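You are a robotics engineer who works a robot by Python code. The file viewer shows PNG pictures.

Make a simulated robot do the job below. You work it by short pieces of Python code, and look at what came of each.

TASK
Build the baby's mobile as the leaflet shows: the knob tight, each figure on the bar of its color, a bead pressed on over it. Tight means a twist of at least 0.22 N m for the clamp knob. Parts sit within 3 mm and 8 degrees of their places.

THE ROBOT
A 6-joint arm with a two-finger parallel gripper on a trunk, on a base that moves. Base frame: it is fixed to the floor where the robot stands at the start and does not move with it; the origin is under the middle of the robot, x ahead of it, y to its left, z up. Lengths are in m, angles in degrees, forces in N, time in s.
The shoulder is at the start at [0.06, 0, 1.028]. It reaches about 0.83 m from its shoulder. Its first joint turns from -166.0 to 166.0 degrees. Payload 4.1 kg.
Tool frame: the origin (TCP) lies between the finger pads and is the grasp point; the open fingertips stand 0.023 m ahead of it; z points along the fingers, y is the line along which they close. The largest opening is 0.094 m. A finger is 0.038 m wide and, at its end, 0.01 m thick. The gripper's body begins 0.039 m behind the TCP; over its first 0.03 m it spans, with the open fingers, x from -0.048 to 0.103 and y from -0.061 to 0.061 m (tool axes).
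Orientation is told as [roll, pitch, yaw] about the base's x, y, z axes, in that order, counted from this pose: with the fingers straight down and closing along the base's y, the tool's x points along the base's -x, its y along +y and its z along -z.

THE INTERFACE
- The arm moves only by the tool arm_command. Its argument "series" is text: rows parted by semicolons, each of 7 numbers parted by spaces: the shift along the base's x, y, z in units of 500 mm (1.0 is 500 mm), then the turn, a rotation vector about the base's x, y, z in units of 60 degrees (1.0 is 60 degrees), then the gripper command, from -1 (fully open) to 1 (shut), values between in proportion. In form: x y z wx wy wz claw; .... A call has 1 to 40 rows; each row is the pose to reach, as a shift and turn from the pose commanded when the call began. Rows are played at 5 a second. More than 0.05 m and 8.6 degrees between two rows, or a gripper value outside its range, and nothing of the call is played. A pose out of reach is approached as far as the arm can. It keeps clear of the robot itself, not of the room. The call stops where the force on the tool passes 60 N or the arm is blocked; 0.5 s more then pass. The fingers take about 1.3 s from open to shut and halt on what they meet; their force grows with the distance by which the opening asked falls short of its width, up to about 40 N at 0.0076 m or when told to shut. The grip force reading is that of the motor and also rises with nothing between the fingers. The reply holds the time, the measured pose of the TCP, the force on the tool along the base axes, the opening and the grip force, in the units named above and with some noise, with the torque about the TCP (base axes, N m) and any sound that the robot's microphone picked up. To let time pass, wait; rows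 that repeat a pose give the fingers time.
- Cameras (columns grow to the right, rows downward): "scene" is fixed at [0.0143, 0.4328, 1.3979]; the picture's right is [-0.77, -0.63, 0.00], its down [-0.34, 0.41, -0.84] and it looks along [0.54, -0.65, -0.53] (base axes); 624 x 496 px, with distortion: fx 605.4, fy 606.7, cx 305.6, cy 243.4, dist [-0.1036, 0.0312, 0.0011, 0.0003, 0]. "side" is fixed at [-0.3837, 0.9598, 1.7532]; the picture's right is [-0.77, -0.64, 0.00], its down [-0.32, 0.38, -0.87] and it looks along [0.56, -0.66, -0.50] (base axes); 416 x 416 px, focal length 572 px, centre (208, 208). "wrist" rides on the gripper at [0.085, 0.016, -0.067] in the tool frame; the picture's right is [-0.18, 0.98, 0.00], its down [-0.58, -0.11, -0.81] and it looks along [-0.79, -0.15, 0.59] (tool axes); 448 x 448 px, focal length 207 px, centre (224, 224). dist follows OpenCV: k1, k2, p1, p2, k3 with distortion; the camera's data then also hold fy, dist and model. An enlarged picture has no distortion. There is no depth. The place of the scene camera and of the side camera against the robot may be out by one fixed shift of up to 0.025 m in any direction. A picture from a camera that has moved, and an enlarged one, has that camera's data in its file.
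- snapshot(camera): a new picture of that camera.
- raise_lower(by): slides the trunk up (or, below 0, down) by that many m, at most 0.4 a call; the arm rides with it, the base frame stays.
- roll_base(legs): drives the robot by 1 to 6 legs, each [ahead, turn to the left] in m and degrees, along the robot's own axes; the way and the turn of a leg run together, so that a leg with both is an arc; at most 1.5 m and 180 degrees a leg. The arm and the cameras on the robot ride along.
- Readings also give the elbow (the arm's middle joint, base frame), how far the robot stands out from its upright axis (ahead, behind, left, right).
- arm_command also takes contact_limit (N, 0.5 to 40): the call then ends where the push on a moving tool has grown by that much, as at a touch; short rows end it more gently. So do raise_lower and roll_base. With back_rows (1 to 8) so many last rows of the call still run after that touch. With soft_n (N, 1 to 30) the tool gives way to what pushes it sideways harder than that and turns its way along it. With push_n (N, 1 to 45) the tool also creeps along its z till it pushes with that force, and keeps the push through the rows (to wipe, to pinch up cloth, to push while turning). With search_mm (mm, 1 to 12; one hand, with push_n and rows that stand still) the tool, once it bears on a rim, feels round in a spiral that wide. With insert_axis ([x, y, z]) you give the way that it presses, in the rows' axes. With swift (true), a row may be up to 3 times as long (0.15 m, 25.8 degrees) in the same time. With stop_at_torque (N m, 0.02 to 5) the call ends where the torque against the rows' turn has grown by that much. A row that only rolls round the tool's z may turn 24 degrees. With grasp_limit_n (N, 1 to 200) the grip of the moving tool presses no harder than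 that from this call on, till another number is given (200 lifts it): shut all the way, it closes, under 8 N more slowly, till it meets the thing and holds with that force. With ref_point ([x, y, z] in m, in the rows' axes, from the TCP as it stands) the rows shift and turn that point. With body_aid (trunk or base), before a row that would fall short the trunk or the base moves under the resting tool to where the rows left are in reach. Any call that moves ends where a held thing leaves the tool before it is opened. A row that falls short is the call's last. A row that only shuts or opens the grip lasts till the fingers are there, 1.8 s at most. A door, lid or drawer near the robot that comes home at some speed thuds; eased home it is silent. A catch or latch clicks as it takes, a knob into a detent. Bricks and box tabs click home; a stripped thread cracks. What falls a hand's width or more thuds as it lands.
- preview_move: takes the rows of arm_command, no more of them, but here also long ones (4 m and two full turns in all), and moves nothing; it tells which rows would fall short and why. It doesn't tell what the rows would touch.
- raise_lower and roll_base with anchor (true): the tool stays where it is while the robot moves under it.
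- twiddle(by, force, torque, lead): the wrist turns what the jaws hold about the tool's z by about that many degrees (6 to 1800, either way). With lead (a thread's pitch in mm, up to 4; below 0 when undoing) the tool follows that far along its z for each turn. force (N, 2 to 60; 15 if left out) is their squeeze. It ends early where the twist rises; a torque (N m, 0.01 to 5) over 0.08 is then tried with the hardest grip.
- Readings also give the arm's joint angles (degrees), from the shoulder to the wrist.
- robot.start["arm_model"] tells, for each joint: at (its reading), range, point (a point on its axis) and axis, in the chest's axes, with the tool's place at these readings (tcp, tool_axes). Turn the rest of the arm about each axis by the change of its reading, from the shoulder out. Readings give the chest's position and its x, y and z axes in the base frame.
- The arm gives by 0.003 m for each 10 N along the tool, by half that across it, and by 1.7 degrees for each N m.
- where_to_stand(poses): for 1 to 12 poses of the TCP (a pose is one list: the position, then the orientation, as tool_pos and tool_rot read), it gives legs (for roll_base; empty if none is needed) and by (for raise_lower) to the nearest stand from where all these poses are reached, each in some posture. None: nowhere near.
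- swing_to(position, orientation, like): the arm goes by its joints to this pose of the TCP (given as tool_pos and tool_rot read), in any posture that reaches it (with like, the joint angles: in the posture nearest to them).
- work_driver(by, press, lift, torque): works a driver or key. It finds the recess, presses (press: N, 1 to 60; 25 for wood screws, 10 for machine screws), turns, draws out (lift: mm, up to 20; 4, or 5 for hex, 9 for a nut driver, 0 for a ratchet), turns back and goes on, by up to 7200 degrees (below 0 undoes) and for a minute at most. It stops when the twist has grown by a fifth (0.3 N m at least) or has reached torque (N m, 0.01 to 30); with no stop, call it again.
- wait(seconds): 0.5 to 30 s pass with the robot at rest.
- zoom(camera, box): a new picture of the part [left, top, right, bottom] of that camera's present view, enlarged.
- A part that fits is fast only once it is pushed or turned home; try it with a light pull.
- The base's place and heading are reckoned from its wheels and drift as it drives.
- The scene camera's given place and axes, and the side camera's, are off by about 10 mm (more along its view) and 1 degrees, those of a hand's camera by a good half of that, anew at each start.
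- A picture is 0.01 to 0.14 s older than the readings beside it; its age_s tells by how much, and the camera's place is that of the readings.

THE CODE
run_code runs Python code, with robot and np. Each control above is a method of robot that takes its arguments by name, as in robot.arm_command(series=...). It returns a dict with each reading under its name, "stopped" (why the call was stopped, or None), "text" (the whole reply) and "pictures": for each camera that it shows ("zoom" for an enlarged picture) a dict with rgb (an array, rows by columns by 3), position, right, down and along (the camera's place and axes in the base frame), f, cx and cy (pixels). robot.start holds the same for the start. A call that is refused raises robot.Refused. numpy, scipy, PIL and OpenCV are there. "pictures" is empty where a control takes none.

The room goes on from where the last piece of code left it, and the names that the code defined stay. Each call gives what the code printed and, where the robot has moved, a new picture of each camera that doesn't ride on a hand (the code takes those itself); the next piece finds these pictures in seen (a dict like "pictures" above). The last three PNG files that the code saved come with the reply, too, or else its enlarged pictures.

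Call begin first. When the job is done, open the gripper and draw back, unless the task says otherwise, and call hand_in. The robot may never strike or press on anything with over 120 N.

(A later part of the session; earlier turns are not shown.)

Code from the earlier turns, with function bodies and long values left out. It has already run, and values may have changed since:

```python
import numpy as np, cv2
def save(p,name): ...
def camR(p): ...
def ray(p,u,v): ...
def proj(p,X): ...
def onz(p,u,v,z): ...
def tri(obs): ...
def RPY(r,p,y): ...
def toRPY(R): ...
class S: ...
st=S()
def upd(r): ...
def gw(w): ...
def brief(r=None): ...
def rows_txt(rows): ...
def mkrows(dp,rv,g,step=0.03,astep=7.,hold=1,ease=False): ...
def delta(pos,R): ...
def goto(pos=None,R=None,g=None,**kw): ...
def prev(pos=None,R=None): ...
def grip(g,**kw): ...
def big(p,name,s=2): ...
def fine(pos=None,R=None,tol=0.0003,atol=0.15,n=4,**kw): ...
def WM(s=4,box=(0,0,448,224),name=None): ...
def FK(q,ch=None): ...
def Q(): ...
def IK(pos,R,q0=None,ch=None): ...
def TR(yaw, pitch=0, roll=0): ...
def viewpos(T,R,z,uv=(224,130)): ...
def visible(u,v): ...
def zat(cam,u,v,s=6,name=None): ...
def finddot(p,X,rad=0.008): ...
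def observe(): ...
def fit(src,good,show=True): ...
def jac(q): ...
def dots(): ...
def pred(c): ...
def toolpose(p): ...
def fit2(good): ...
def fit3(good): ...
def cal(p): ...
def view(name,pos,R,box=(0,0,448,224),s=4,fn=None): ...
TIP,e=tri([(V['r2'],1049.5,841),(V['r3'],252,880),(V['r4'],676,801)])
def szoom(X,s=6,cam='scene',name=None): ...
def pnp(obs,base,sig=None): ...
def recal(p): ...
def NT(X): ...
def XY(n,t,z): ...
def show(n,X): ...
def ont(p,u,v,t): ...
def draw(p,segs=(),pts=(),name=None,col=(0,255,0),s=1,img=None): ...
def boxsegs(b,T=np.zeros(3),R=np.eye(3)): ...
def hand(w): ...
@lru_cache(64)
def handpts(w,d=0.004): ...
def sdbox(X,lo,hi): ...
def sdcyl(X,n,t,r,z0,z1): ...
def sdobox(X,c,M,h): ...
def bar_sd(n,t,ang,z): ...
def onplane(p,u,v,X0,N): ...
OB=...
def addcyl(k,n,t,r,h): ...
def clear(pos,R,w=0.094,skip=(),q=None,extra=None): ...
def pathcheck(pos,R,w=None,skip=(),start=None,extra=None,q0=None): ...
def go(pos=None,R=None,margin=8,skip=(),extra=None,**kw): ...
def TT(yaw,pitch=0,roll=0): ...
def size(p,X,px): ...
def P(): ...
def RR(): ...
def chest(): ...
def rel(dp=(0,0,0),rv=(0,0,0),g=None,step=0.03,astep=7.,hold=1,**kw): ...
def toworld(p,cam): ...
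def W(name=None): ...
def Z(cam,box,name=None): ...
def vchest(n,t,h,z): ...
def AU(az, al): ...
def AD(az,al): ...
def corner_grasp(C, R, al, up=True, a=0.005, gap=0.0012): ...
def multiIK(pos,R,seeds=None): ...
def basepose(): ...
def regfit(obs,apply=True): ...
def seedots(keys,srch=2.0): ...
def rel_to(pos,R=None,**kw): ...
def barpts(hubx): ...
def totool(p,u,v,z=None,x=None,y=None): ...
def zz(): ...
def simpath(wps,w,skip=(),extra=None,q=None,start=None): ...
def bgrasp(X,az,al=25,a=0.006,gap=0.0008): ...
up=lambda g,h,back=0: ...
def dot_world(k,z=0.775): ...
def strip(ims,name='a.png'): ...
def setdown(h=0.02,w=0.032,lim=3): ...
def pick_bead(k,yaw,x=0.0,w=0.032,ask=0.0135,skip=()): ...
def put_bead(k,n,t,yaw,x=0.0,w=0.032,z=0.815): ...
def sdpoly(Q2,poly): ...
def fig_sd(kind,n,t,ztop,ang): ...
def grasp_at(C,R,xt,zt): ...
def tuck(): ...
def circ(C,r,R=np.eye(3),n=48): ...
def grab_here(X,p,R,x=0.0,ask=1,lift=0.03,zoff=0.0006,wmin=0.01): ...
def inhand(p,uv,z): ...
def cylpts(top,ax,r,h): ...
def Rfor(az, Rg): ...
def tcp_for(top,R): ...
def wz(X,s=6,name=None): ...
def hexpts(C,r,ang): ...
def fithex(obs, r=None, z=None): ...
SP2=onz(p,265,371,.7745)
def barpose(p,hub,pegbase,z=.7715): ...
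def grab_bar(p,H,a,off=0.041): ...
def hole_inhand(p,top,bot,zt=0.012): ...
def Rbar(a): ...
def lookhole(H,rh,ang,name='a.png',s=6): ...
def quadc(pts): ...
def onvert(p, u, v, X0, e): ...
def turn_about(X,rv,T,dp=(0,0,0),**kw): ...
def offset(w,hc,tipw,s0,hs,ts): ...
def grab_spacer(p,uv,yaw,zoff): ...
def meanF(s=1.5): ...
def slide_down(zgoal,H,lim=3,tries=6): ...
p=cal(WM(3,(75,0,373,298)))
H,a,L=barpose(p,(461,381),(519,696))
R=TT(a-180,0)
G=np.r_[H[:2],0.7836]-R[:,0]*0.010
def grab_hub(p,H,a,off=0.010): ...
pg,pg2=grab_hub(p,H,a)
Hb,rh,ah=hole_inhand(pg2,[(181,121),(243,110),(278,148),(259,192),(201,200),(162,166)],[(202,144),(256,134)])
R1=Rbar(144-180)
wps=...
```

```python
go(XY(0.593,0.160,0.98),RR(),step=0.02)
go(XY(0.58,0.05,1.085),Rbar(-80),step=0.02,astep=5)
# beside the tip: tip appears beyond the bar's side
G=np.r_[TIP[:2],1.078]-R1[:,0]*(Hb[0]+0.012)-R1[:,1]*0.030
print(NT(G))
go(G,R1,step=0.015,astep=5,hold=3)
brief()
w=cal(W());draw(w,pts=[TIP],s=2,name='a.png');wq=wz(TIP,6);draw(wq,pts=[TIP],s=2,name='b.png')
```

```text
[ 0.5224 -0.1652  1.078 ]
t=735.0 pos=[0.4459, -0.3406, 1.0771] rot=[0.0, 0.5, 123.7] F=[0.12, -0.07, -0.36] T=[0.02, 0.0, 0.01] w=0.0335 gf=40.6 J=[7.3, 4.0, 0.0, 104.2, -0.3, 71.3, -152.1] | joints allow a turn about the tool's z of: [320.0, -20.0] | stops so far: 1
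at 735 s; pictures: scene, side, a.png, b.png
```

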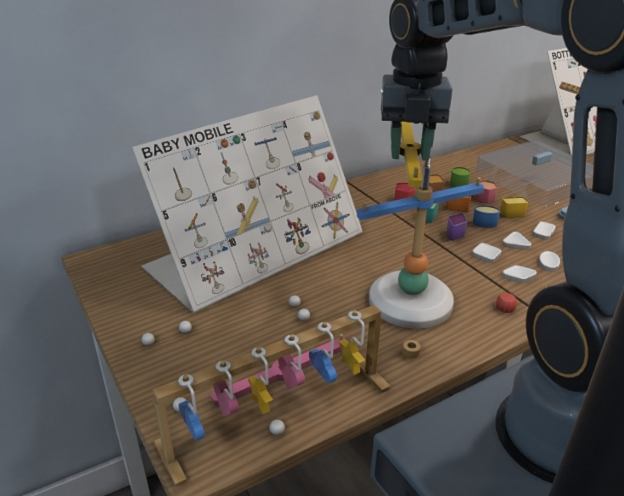

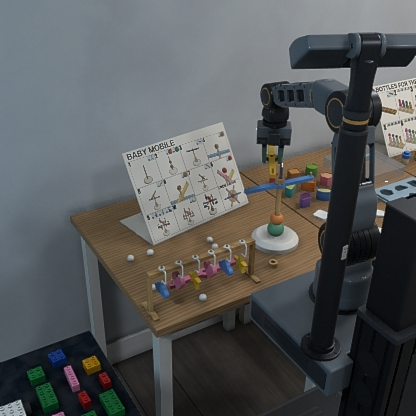

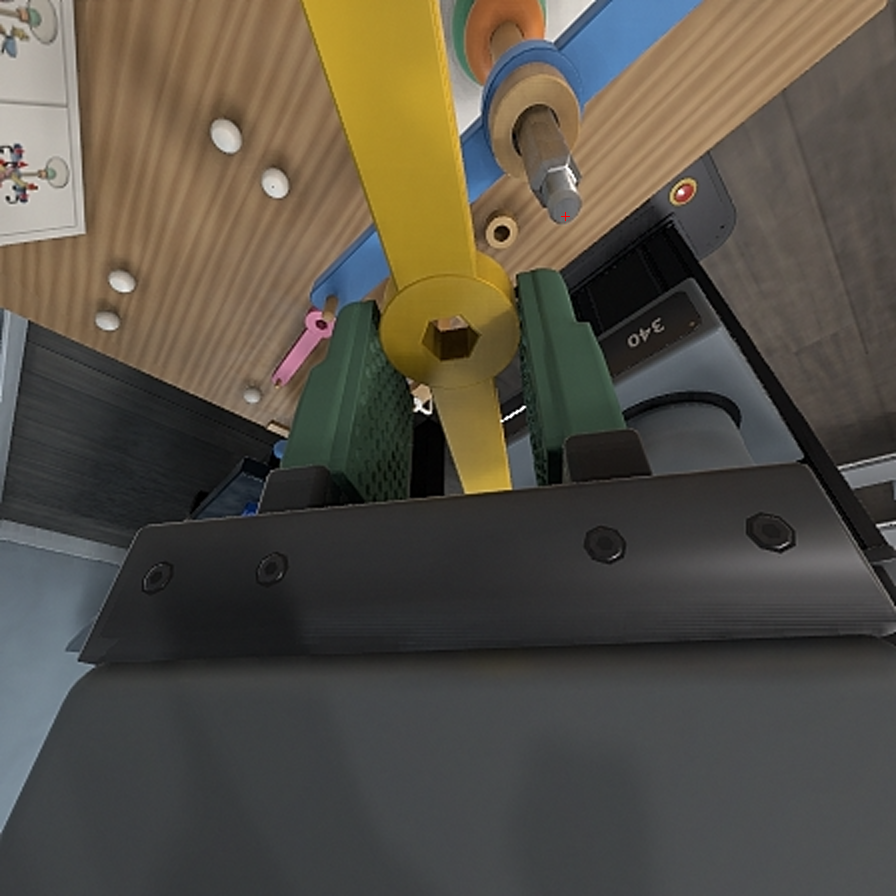

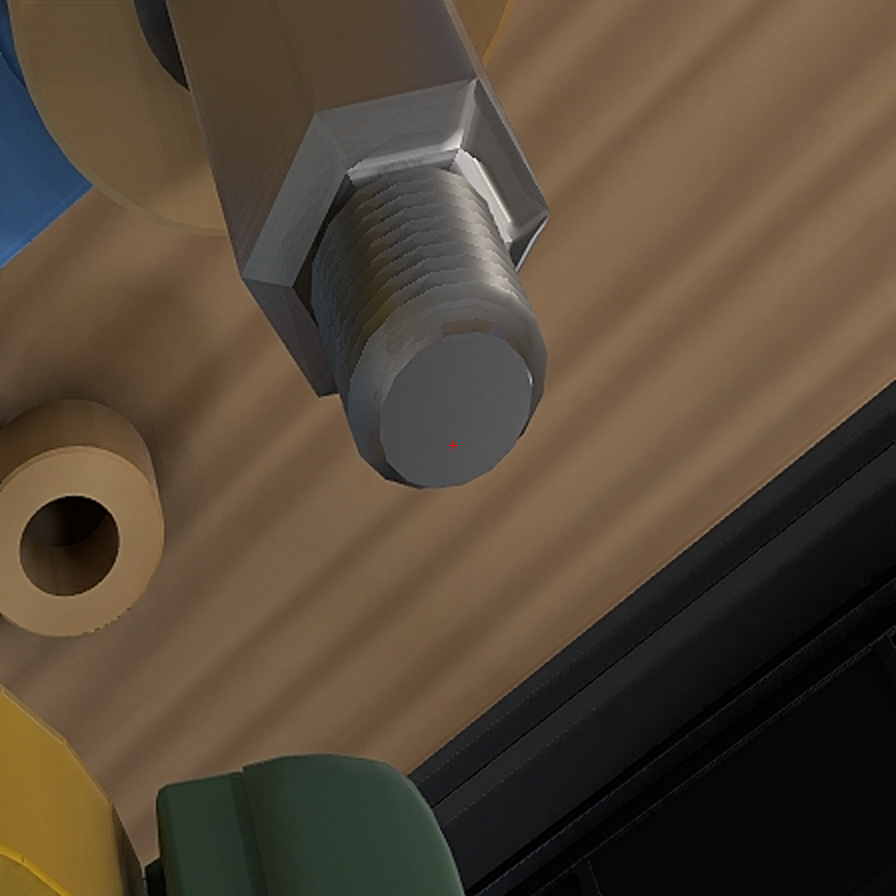

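```python
Xt=onz(wq,455.5/2,409.5/2,1.0415);print(NT(Xt))
cs=np.array([onz(wq,u/2,v/2,1.0265) for u,v in [(316,114),(476,79),(549,213),(244,278),(318,395)]])
d=np.array([NT(c-Xt) for c in cs])*1000;print(d.round(1))
e=[NT(cs[1]-cs[0]),NT(cs[2]-cs[1]),NT(cs[0]-cs[3]),NT(cs[3]-cs[4])];print([round(np.degrees(np.arctan2(v[1],v[0]))%60,1) for v in e])
v=NT(wq['R']@[np.cos(np.radians(ah)),np.sin(np.radians(ah)),0]);print('bar az',np.degrees(np.arctan2(v[1],v[0])), NT(wq['R'][:,2]))
Hw=wq['T']+wq['R']@Hb;dp=Xt-Hw;print(NT(dp))
rel([dp[0],dp[1],0],step=0.008,hold=2)
rel([0,0,(1.0415+0.0115+0.003)-Hw[2]],step=0.002,contact_limit=3,hold=2);brief()
w,C=lookhole(Hb,rh,ah);s0=szoom(TIP);draw(s0,[circ(C,.017),circ(C,.007)],pts=[TIP],s=2,name='b.png')
```

```text
[ 0.5244 -0.2035  1.0415]
[[  6.8  -0.7 -15. ]
 [  3.   -6.  -15. ]
 [ -3.5  -5.3 -15. ]
 [  4.    5.2 -15. ]
 [ -2.3   5.9 -15. ]]
[np.float64(54.3), np.float64(54.2), np.float64(55.2), np.float64(53.7)]
bar az -36.13852624373116 [ 0.0076 -0.0053 -1.    ]
[-0.0071 -0.0324 -0.0236]
t=738.3 pos=[0.4272, -0.367, 1.0688] rot=[0.0, 0.5, 123.7] F=[-0.2, -0.03, -0.3] T=[-0.02, -0.02, -0.03] w=0.0335 gf=40.0 J=[12.1, 4.1, 0.0, 105.6, -0.2, 69.8, -156.9] | joints allow a turn about the tool's z of: [330.0, -10.0] | stops so far: 1
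at 738 s; pictures: scene, side, a.png, b.png
```

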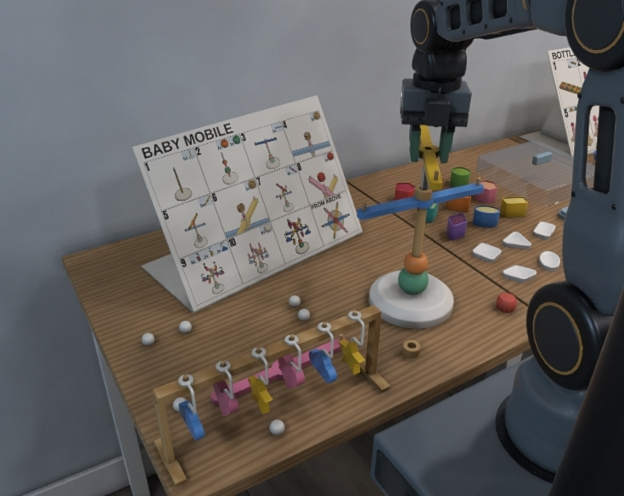

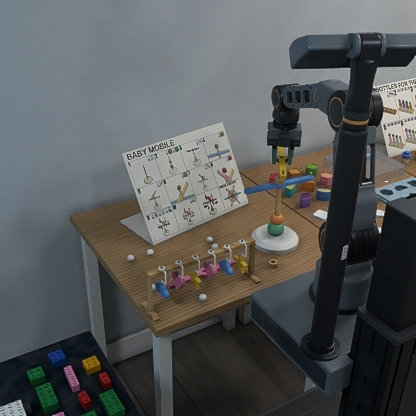

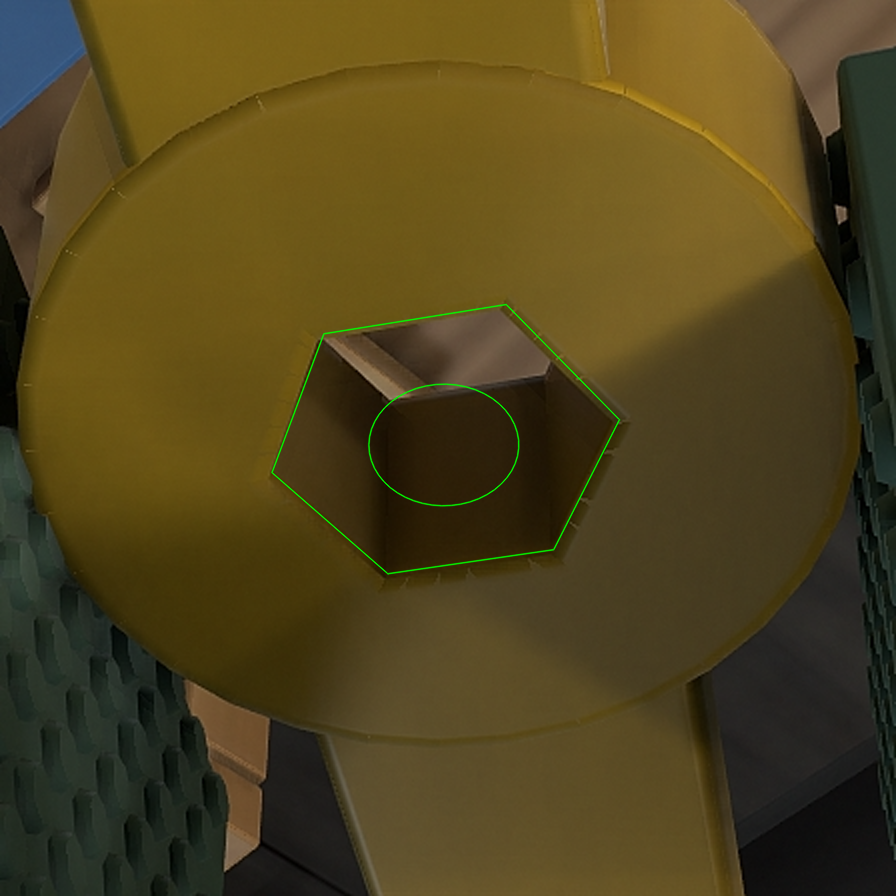

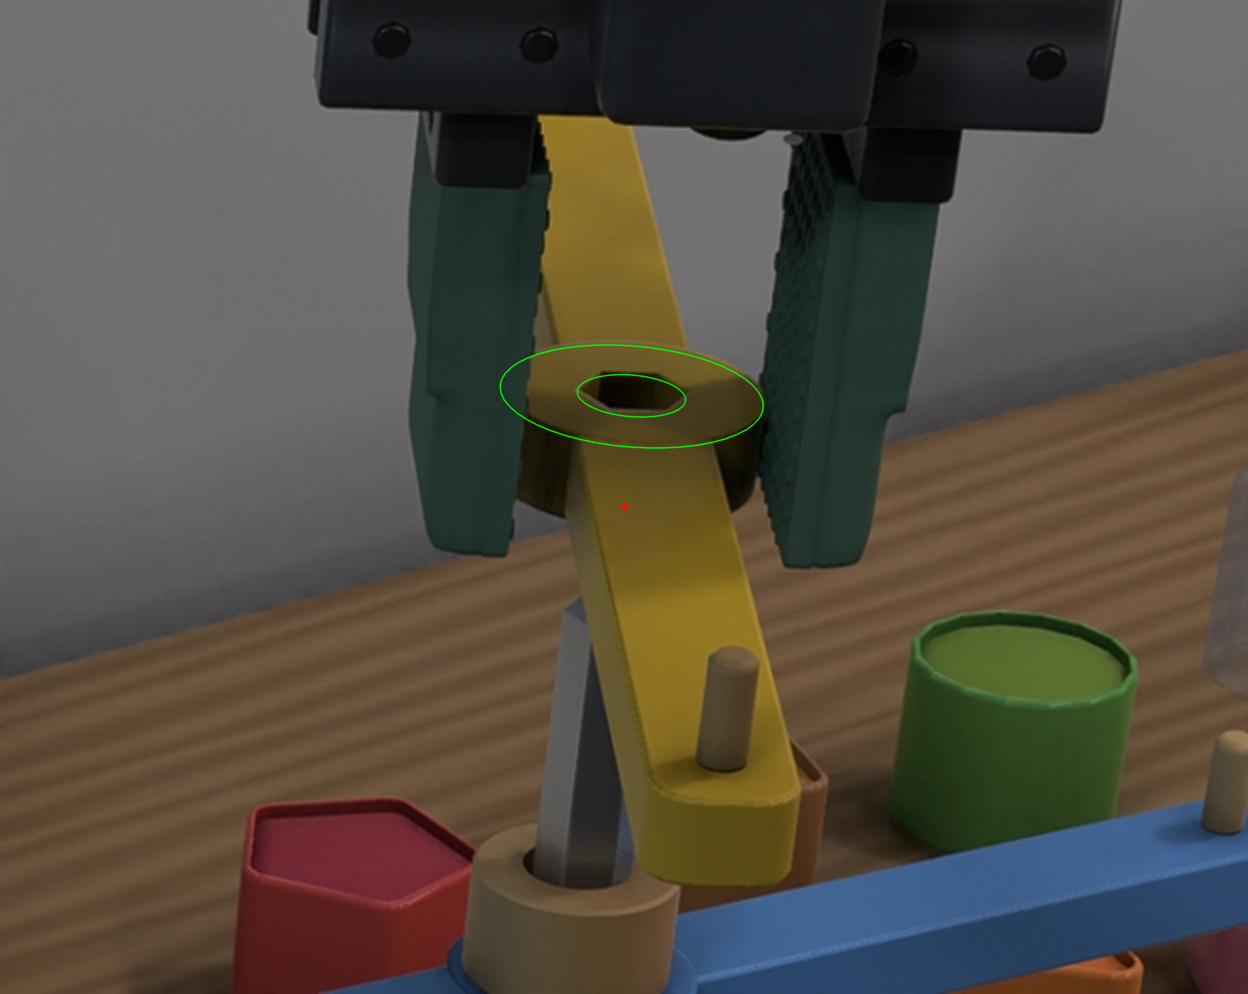

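```python
rel([0,0,1.0420-C[2]],step=0.002,contact_limit=2.5,hold=2);brief()
w,C=lookhole(Hb,rh,ah);s0=szoom(TIP);draw(s0,s=2,name='b.png');print(NT(C))
```

```text
t=740.5 pos=[0.4266, -0.3662, 1.0523] rot=[0.0, 0.5, 123.7] F=[-0.22, 0.0, -0.6] T=[-0.01, -0.01, -0.05] w=0.0335 gf=40.5 J=[12.1, 4.9, 0.0, 107.5, -0.2, 67.1, -156.8] | joints allow a turn about the tool's z of: [330.0, -10.0] | stops so far: 1
[ 0.5231 -0.202   1.0412]
at 741 s; pictures: scene, side, a.png, b.png
```

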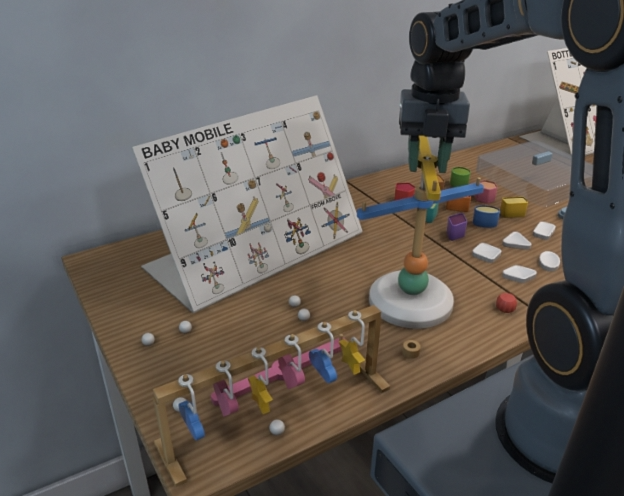

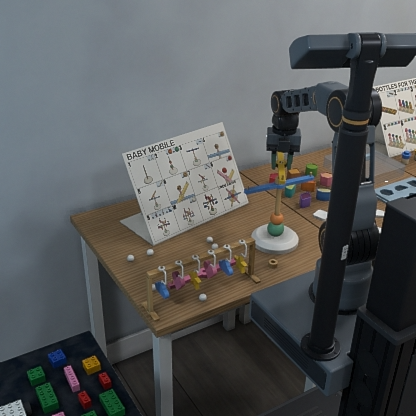

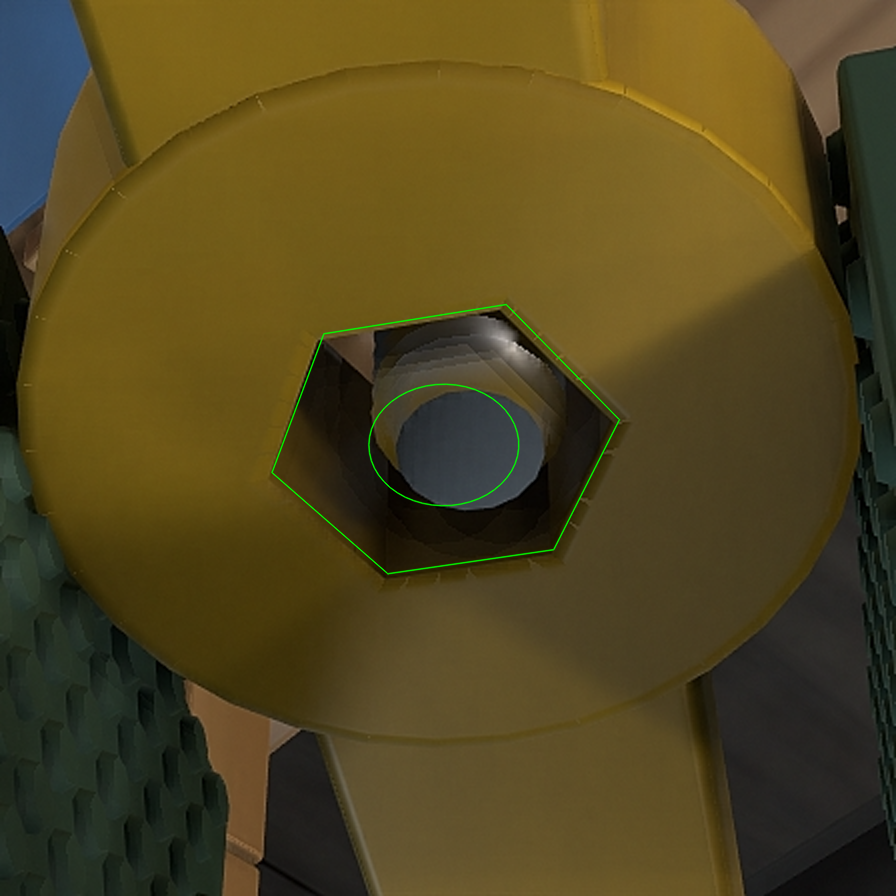

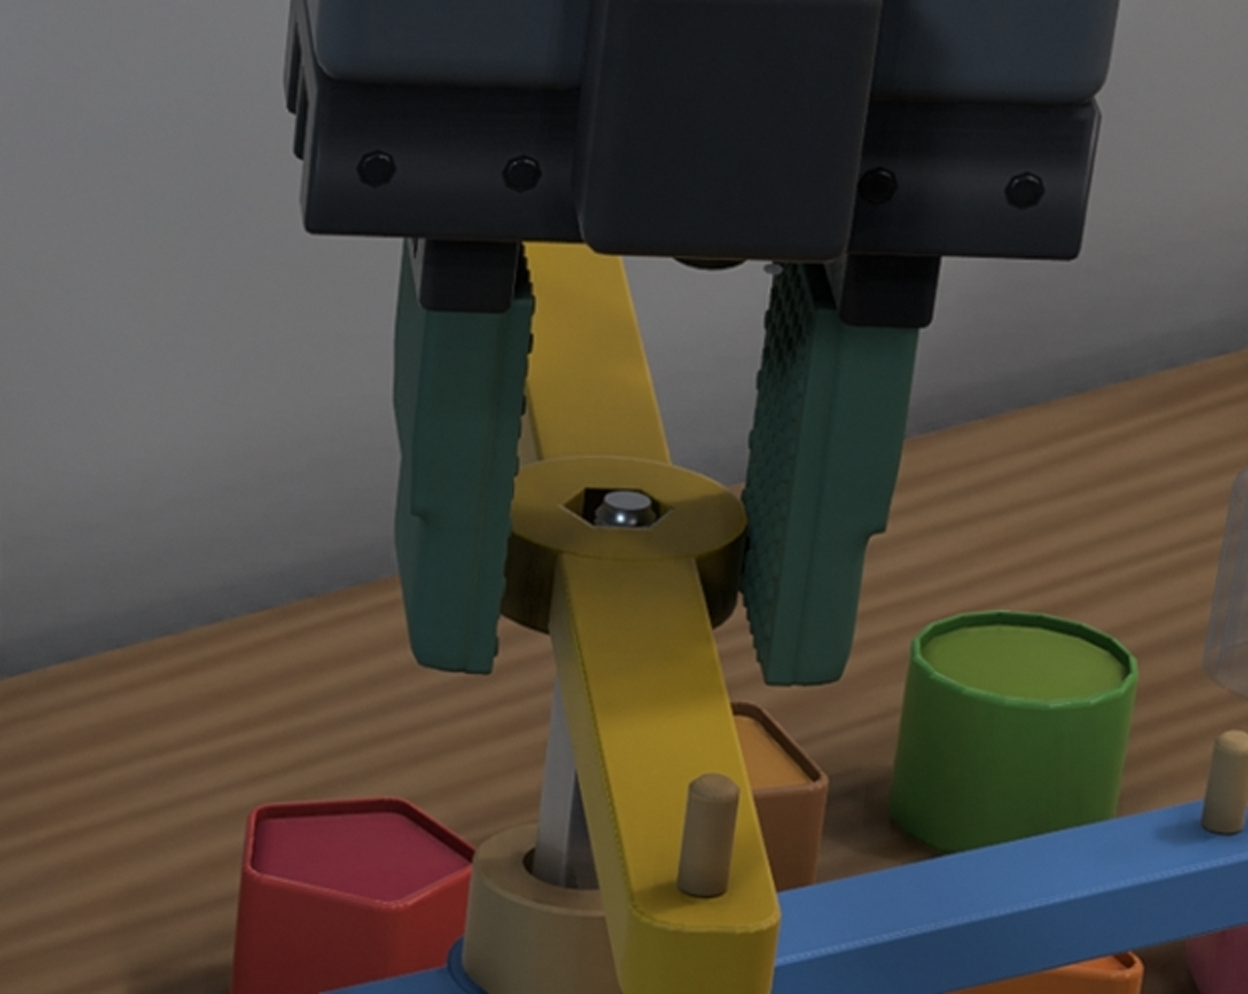

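```python
hc=quadc([(323,335),(507,305),(621,420),(555,551),(388,576),(272,472)])/2
d=offset(w,hc,(471/2,450/2),s0,(619/2,508/2),(627/2,501/2))
rel([d[0],d[1],0],hold=2)
w,C=lookhole(Hb,rh,ah);s0=szoom(TIP);draw(s0,s=2,name='b.png');print(NT(C))
```

```text
tip minus hole [-0.3324 -1.0665  0.8827] [-0.3892 -1.1254  0.8827]
[ 0.5237 -0.203   1.0409]
at 741 s; pictures: scene, side, a.png, b.png
```

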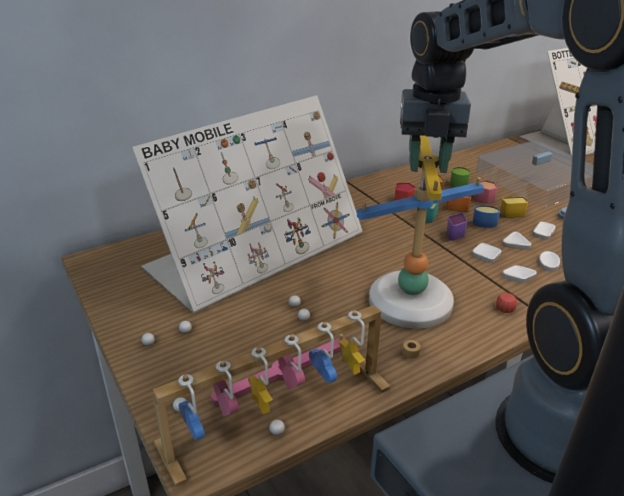

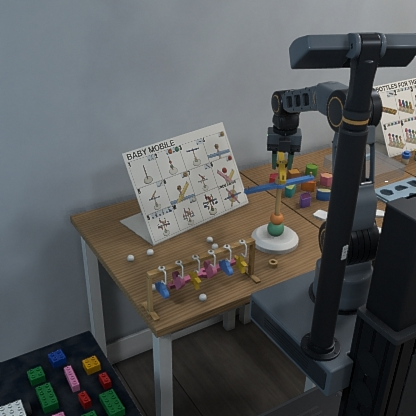

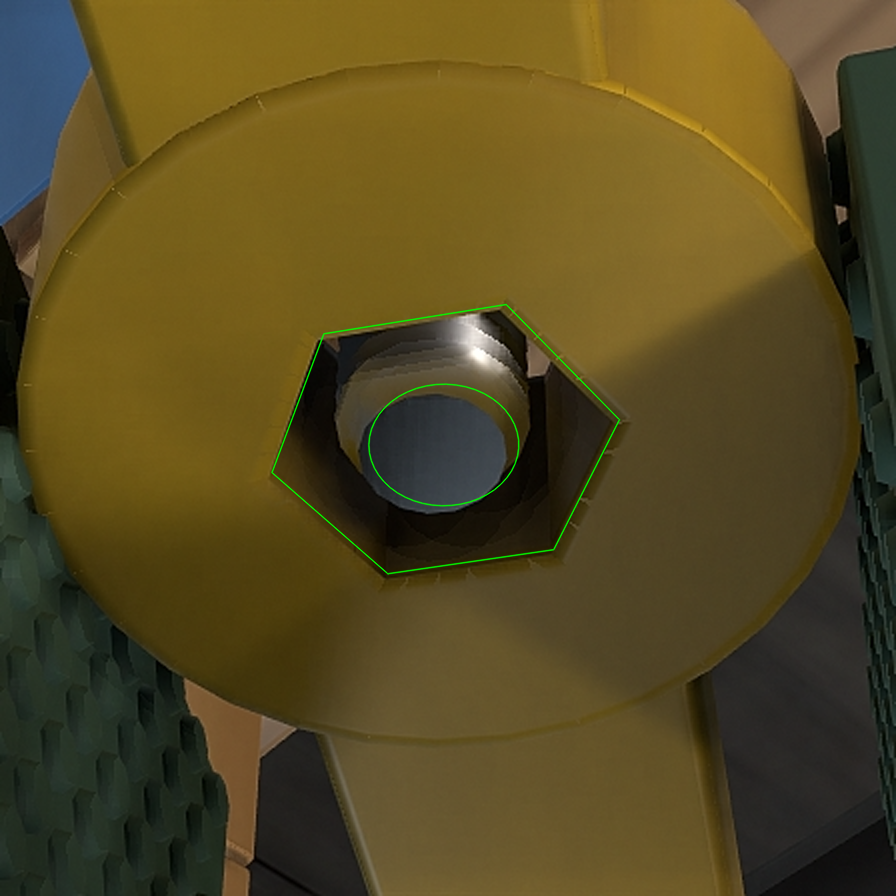

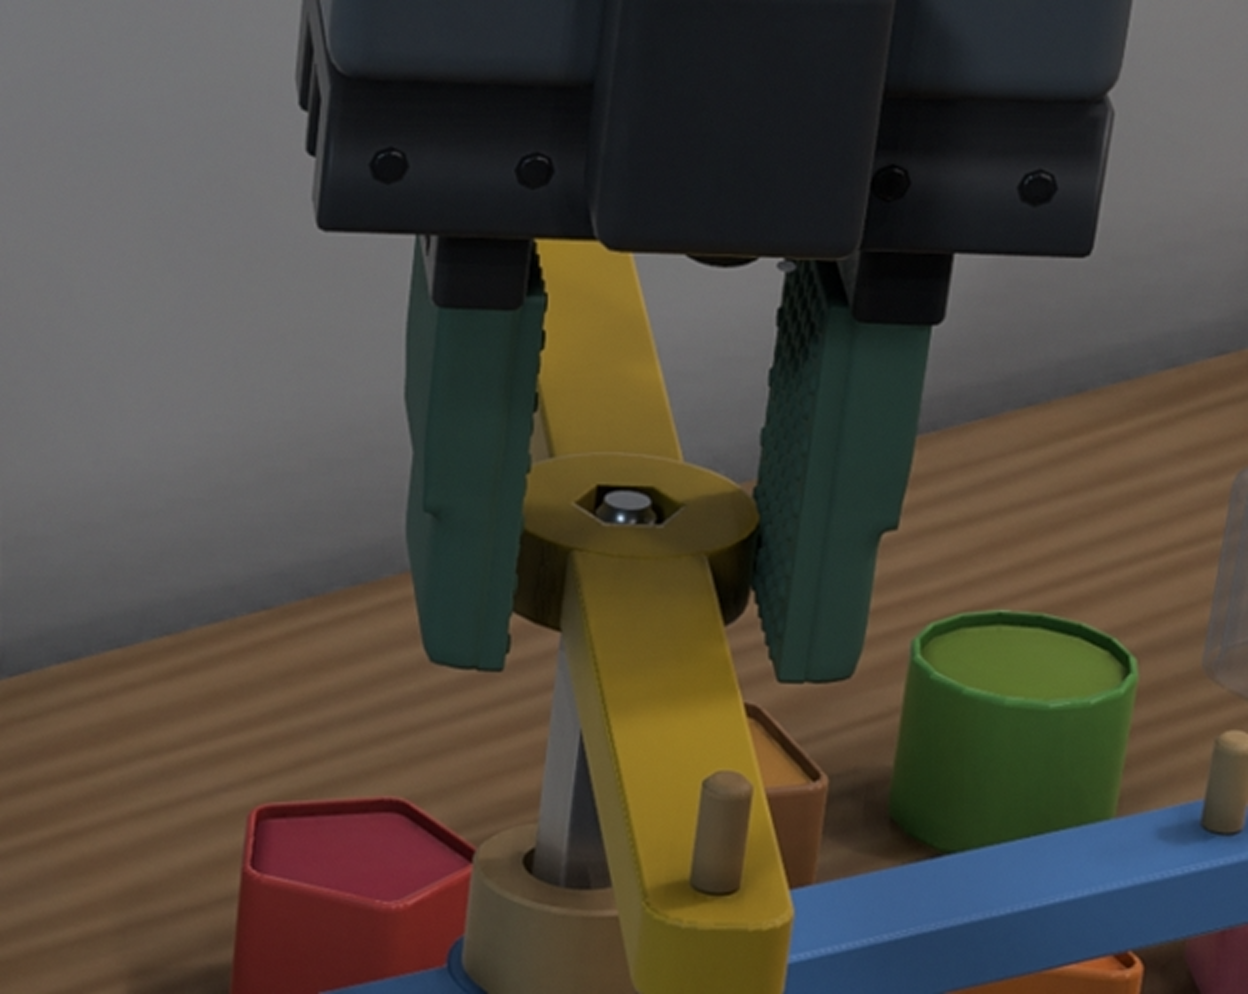

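```python
print(slide_down(1.010,Hb));brief();print(meanF())
w,C=lookhole(Hb,rh,ah);s0=szoom(TIP-[0,0,.03]);draw(s0,s=1,name='b.png');print(NT(C))
```

```text
stopped at 1.0481999999999996 [-0.4499  0.3579 -0.43  ]
True
t=747.7 pos=[0.4275, -0.3669, 1.0217] rot=[0.0, 0.5, 123.7] F=[-0.1, -0.2, -0.2] T=[0.01, 0.0, 0.01] w=0.0335 gf=40.0 J=[12.3, 6.7, 0.0, 110.8, -0.2, 62.1, -157.0] | joints allow a turn about the tool's z of: [330.0, -10.0] | stops so far: 1
[ 0.08    0.0022 -0.37  ]
[ 0.5239 -0.2033  1.0106]
at 749 s; pictures: scene, side, a.png, b.png
```

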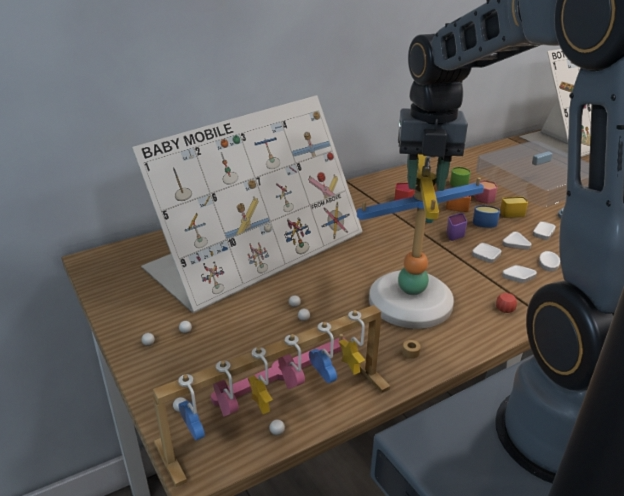

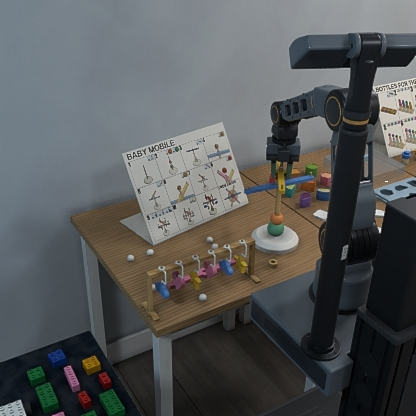

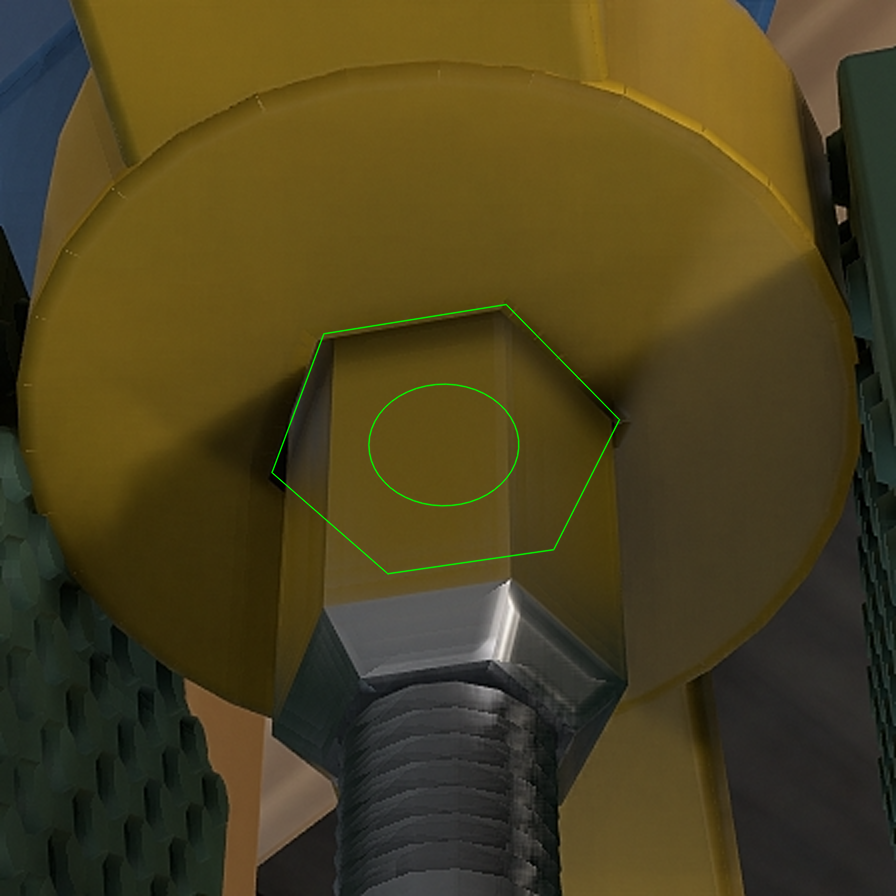

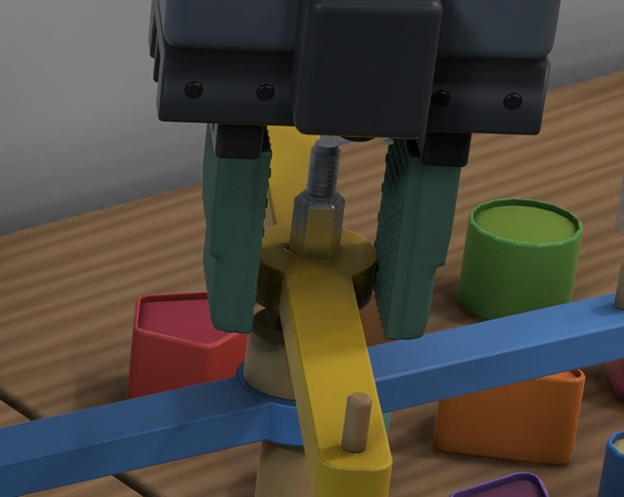

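```python
r=rel([0,0,-0.015],step=0.0015,contact_limit=3,hold=1);brief();F=meanF();print(F)
w=cal(W());print('top',NT(w['T']+w['R']@Hb))
s0=szoom(TIP-[0,0,.03]);draw(s0,s=1,name='b.png')
```

```text
t=750.7 pos=[0.4269, -0.3683, 1.0184] rot=[0.0, 0.5, 123.6] F=[0.2, -0.6, -1.0] T=[-0.01, 0.02, -0.04] w=0.0335 gf=39.6 J=[12.2, 7.0, 0.0, 111.2, -0.2, 61.3, -156.9] STOPPED: stopped in row 5: the force on the tool changed by as much as was asked; the commanded pose now lies on the row's line, as far along as the tool got | joints allow a turn about the tool's z of: [330.0, -10.0] | stops so far: 1 | stopped in row 5: the force on the tool changed by as much as was asked; the commanded pose now lies on the row's line, as far along as the tool got
[-0.2823 -0.2878 -0.67  ]
top [ 0.5235 -0.2036  1.0069]
at 752 s; pictures: scene, side, b.png
```

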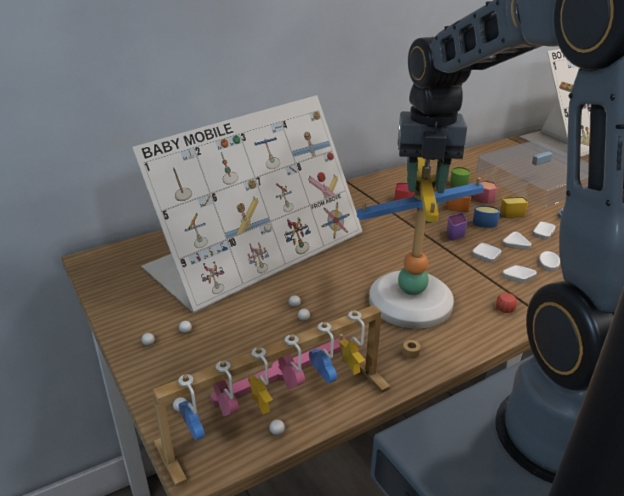

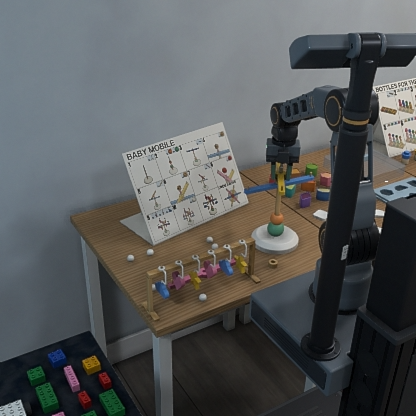

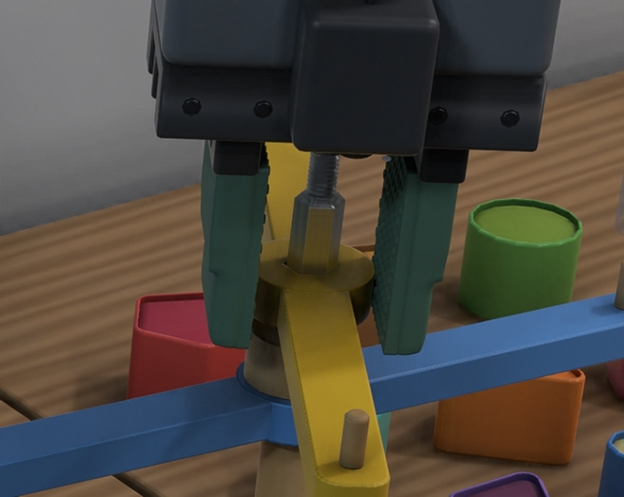

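```python
for i in range(4):
    r=rel([0,0,-0.010],step=0.0015,contact_limit=4,hold=1);F=meanF(1.0)
    w=cal(W());zt=(w['T']+w['R']@Hb)[2];print('top',round(zt,4),F,bool(r['stopped']))
    if F[2]>1.5 or zt<1.0005: break
s0=szoom(TIP-[0,0,.03]);draw(s0,s=1,name='b.png')
```

```text
top 1.0 [ 0.4353 -0.1882  0.52  ] True
at 755 s; pictures: scene, side, b.png
```

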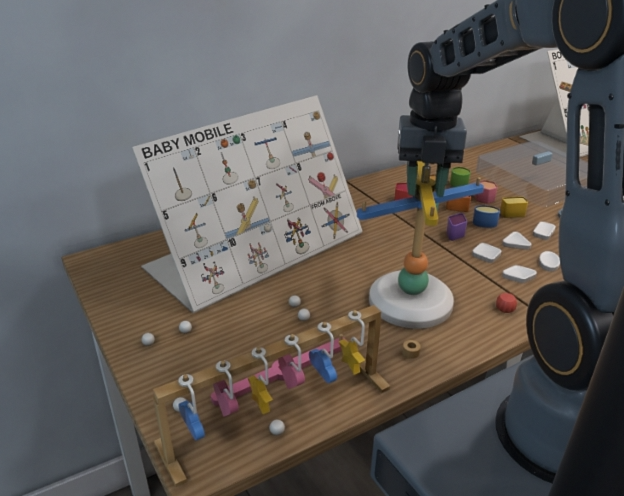

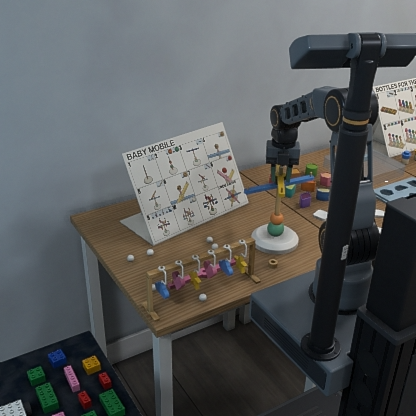

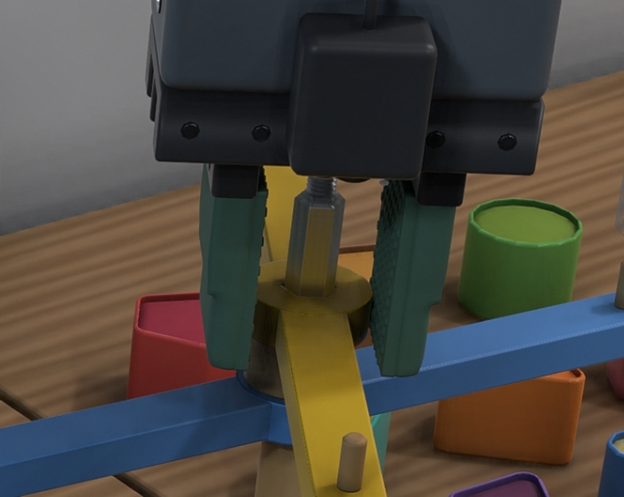

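```python
grip(gw(0.046));st.held=None
rel([0,0,0.075],step=0.008,hold=2)
OB['yellow']=bar_sd(0.5236,-0.2028,144,0.9895)
s0=szoom(TIP-[0,0,.05],3);save(s0,'a.png');W('b.png')
print(NT(SP2))
for yaw in (0,30,60,90,120,-30):
    R=TT(yaw,0);G=np.r_[SP2[:2],.791]-R[:,0]*.008
    q,e=IK(G,R,[10,40,110,0,30,-20-yaw]);print(yaw,q.round(0),round(e,1),clear(G,R,0.042,skip=['sp2','table'],q=q)[:3])
```

```text
[ 0.4175 -0.1174  0.7745]
0 [  1.  25. 139.   0.  15.  -1.] 0.0 [(-35.2, 'yellow', 'fore'), (17.0, 'rod', 'fin-1'), (31.4, 'rack', 'rail')]
30 [  0.  25. 139.   0.  15. -30.] 0.0 [(-32.0, 'yellow', 'fore'), (18.4, 'rod', 'fin-1'), (20.2, 'rack', 'motor')]
60 [ -1.  25. 140.   0.  15. -60.] 0.0 [(-28.2, 'yellow', 'fore'), (22.1, 'rack', 'box'), (24.0, 'rod', 'fin-1')]
90 [ -1.  25. 141.   0.  15. -90.] 0.0 [(-24.8, 'yellow', 'fore'), (23.4, 'rack', 'box'), (26.2, 'rod', 'fin-1')]
120 [  -1.   24.  141.    0.   14. -120.] 0.0 [(-22.6, 'yellow', 'fore'), (20.9, 'rack', 'box'), (25.5, 'rod', 'cam')]
-30 [  2.  25. 139.   0.  15.  28.] 0.0 [(-36.5, 'yellow', 'fore'), (28.1, 'rack', 'motor'), (30.6, 'rod', 'fin-1')]
at 759 s; pictures: scene, side, a.png, b.png
```

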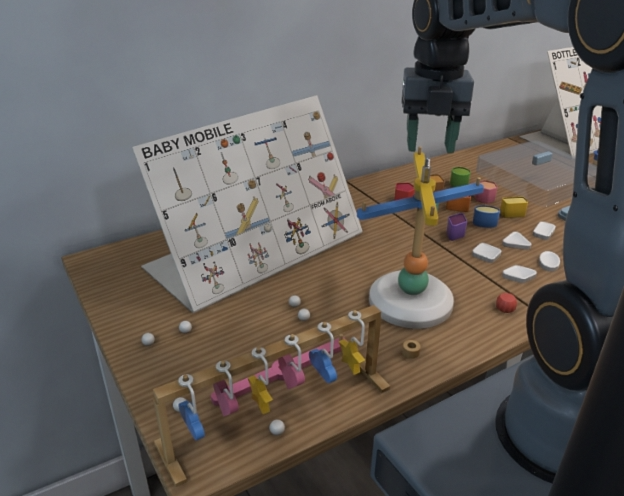

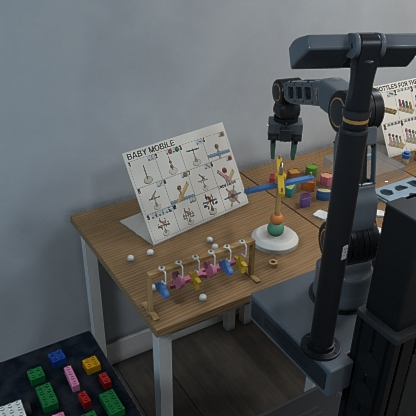

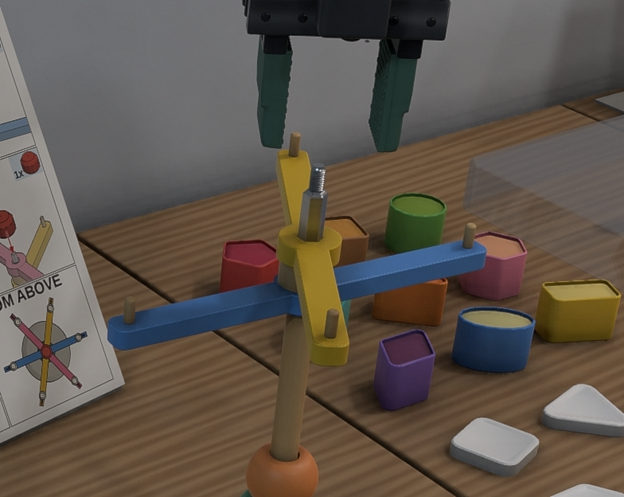

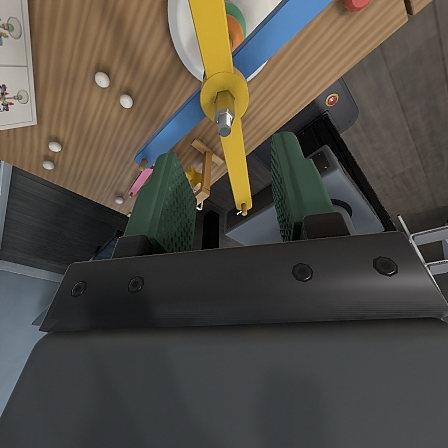

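```python
C2=np.r_[SP2[:2],0.770]
res=[]
for al in (70,60,50,40):
  for az in range(-90,181,15):
    for nm,f in (('U',AU),('D',AD)):
        R=f(az,al);G=corner_grasp(C2,R,al,a=0.008)
        c0=clear(G,R,0.042,skip=['sp2','table'])
        if c0[0][0]<5: continue
        for q in multiIK(G,R,seeds=[[0,30,130,j5,j6,j7] for j5,j6,j7 in[(0,-30,0),(60,30,-60),(-60,30,60),(60,-30,100),(-60,-30,-100),(90,40,90),(-90,40,-90),(0,-30,160)]]):
            c=clear(G,R,0.042,skip=['sp2','table'],q=q)
            res.append((c[0][0],al,az,nm,q.round(0).tolist(),c[:2]))
res.sort(key=lambda x:-x[0])
for r_ in res[:40]: print(r_)
```

```text
(18.5, 60, 60, 'U', [17.0, 28.0, 145.0, 91.0, 29.0, 13.0], [(18.5, 'yellow', 'fore'), (23.6, 'rod', 'rail')])
(18.5, 60, 60, 'U', [17.0, 28.0, 145.0, -89.0, -29.0, -167.0], [(18.5, 'yellow', 'fore'), (23.6, 'rod', 'rail')])
(18.5, 60, 60, 'D', [17.0, 28.0, 145.0, -89.0, -29.0, 13.0], [(18.5, 'yellow', 'fore'), (23.6, 'rod', 'rail')])
(18.5, 60, 60, 'D', [17.0, 28.0, 145.0, 91.0, 29.0, -167.0], [(18.5, 'yellow', 'fore'), (23.6, 'rod', 'rail')])
(18.3, 50, 60, 'U', [24.0, 32.0, 145.0, 92.0, 40.0, 4.0], [(18.3, 'rod', 'rail'), (38.8, 'rack', 'tip-1')])
(18.3, 50, 60, 'D', [24.0, 32.0, 145.0, -88.0, -40.0, 4.0], [(18.3, 'rod', 'rail'), (38.8, 'rack', 'tip1')])
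(14.3, 40, 60, 'U', [30.0, 38.0, 144.0, 91.0, 50.0, -2.0], [(14.3, 'rod', 'rail'), (41.9, 'rack', 'tip-1')])
(14.3, 40, 60, 'D', [30.0, 38.0, 144.0, -89.0, -50.0, -2.0], [(14.3, 'rod', 'rail'), (41.9, 'rack', 'tip1')])
(14.2, 50, 75, 'U', [24.0, 34.0, 140.0, 73.0, 42.0, 10.0], [(14.2, 'rod', 'rail'), (37.8, 'rack', 'cam')])
(14.2, 50, 75, 'U', [24.0, 34.0, 140.0, -107.0, -42.0, -170.0], [(14.2, 'rod', 'rail'), (37.8, 'rack', 'cam')])
(14.2, 50, 75, 'D', [24.0, 34.0, 140.0, -107.0, -42.0, 10.0], [(14.2, 'rod', 'rail'), (38.5, 'yellow', 'fore')])
(14.2, 50, 75, 'D', [24.0, 34.0, 140.0, 73.0, 42.0, -170.0], [(14.2, 'rod', 'rail'), (38.5, 'yellow', 'fore')])
(14.2, 50, 90, 'U', [22.0, 35.0, 134.0, 57.0, 45.0, 14.0], [(14.2, 'rod', 'rail'), (25.9, 'yellow', 'fore')])
(14.2, 50, 90, 'U', [22.0, 35.0, 134.0, -123.0, -45.0, -166.0], [(14.2, 'rod', 'rail'), (25.9, 'yellow', 'fore')])
(14.2, 50, 90, 'D', [22.0, 35.0, 134.0, -123.0, -45.0, 14.0], [(14.2, 'rod', 'rail'), (25.9, 'yellow', 'fore')])
(14.2, 50, 90, 'D', [22.0, 35.0, 134.0, 57.0, 45.0, -166.0], [(14.2, 'rod', 'rail'), (25.9, 'yellow', 'fore')])
(12.9, 60, 75, 'U', [18.0, 30.0, 141.0, 72.0, 32.0, 18.0], [(12.9, 'yellow', 'fore'), (17.4, 'rack', 'cam')])
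(12.9, 60, 75, 'D', [18.0, 30.0, 141.0, -108.0, -32.0, 18.0], [(12.9, 'yellow', 'fore'), (20.8, 'rod', 'fin-1')])
(12.9, 60, 75, 'D', [18.0, 30.0, 141.0, 72.0, 32.0, -162.0], [(12.9, 'yellow', 'fore'), (20.8, 'rod', 'fin-1')])
(12.8, 60, 75, 'U', [18.0, 30.0, 141.0, -108.0, -32.0, -162.0], [(12.8, 'yellow', 'fore'), (17.4, 'rack', 'cam')])
(11.6, 70, -90, 'U', [-9.0, 28.0, 140.0, -52.0, 25.0, -31.0], [(11.6, 'yellow', 'fore'), (13.0, 'rack', 'neck')])
(11.6, 70, -90, 'U', [-9.0, 28.0, 140.0, 128.0, -25.0, 149.0], [(11.6, 'yellow', 'fore'), (13.0, 'rack', 'neck')])
(10.0, 70, -45, 'U', [-7.0, 25.0, 147.0, -106.0, 16.0, -23.0], [(10.0, 'rack', 'neck'), (19.7, 'yellow', 'fore')])
(10.0, 70, -45, 'U', [-7.0, 25.0, 147.0, 74.0, -16.0, 157.0], [(10.0, 'rack', 'neck'), (19.7, 'yellow', 'fore')])
(10.0, 70, -45, 'D', [-7.0, 25.0, 147.0, 74.0, -16.0, -23.0], [(10.0, 'rack', 'neck'), (19.7, 'yellow', 'fore')])
(10.0, 70, -45, 'D', [-7.0, 25.0, 147.0, -106.0, 16.0, 157.0], [(10.0, 'rack', 'neck'), (19.7, 'yellow', 'fore')])
(9.5, 70, -75, 'U', [-10.0, 27.0, 142.0, -67.0, 22.0, -31.0], [(9.5, 'rack', 'neck'), (13.5, 'rod', 'tip-1')])
(9.5, 70, -75, 'U', [-10.0, 27.0, 142.0, 113.0, -22.0, 149.0], [(9.5, 'rack', 'neck'), (13.5, 'rod', 'tip-1')])
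(7.3, 50, 105, 'U', [20.0, 37.0, 129.0, 44.0, 49.0, 15.0], [(7.3, 'yellow', 'fore'), (11.5, 'rod', 'box')])
(7.3, 50, 105, 'U', [20.0, 37.0, 129.0, -136.0, -49.0, -165.0], [(7.3, 'yellow', 'fore'), (11.5, 'rod', 'box')])
(5.7, 40, 75, 'U', [29.0, 39.0, 137.0, 72.0, 51.0, 5.0], [(5.7, 'rod', 'rail'), (47.6, 'rack', 'tip-1')])
(5.7, 40, 75, 'D', [29.0, 39.0, 137.0, -108.0, -51.0, 5.0], [(5.7, 'rod', 'rail'), (47.6, 'rack', 'tip1')])
(5.7, 40, 90, 'U', [27.0, 40.0, 131.0, 57.0, 54.0, 10.0], [(5.7, 'rod', 'rail'), (45.2, 'yellow', 'fore')])
(5.7, 40, 90, 'U', [27.0, 40.0, 131.0, -123.0, -54.0, -170.0], [(5.7, 'rod', 'rail'), (45.1, 'yellow', 'fore')])
(5.7, 40, 90, 'D', [27.0, 40.0, 131.0, -123.0, -54.0, 10.0], [(5.7, 'rod', 'rail'), (45.1, 'yellow', 'fore')])
(5.7, 40, 90, 'D', [27.0, 40.0, 131.0, 57.0, 54.0, -170.0], [(5.7, 'rod', 'rail'), (45.2, 'yellow', 'fore')])
(3.3, 60, 90, 'U', [17.0, 31.0, 137.0, 56.0, 35.0, 20.0], [(3.3, 'yellow', 'fore'), (11.4, 'rack', 'cam')])
(3.3, 60, 90, 'U', [17.0, 31.0, 137.0, -124.0, -35.0, -160.0], [(3.3, 'yellow', 'fore'), (11.4, 'rack', 'cam')])
(3.3, 60, 90, 'D', [17.0, 31.0, 137.0, -124.0, -35.0, 20.0], [(3.3, 'yellow', 'fore'), (21.0, 'rod', 'fin-1')])
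(3.3, 60, 90, 'D', [17.0, 31.0, 137.0, 56.0, 35.0, -160.0], [(3.3, 'yellow', 'fore'), (21.0, 'rod', 'fin-1')])
at 759 s; pictures: none, as the robot has not moved
```

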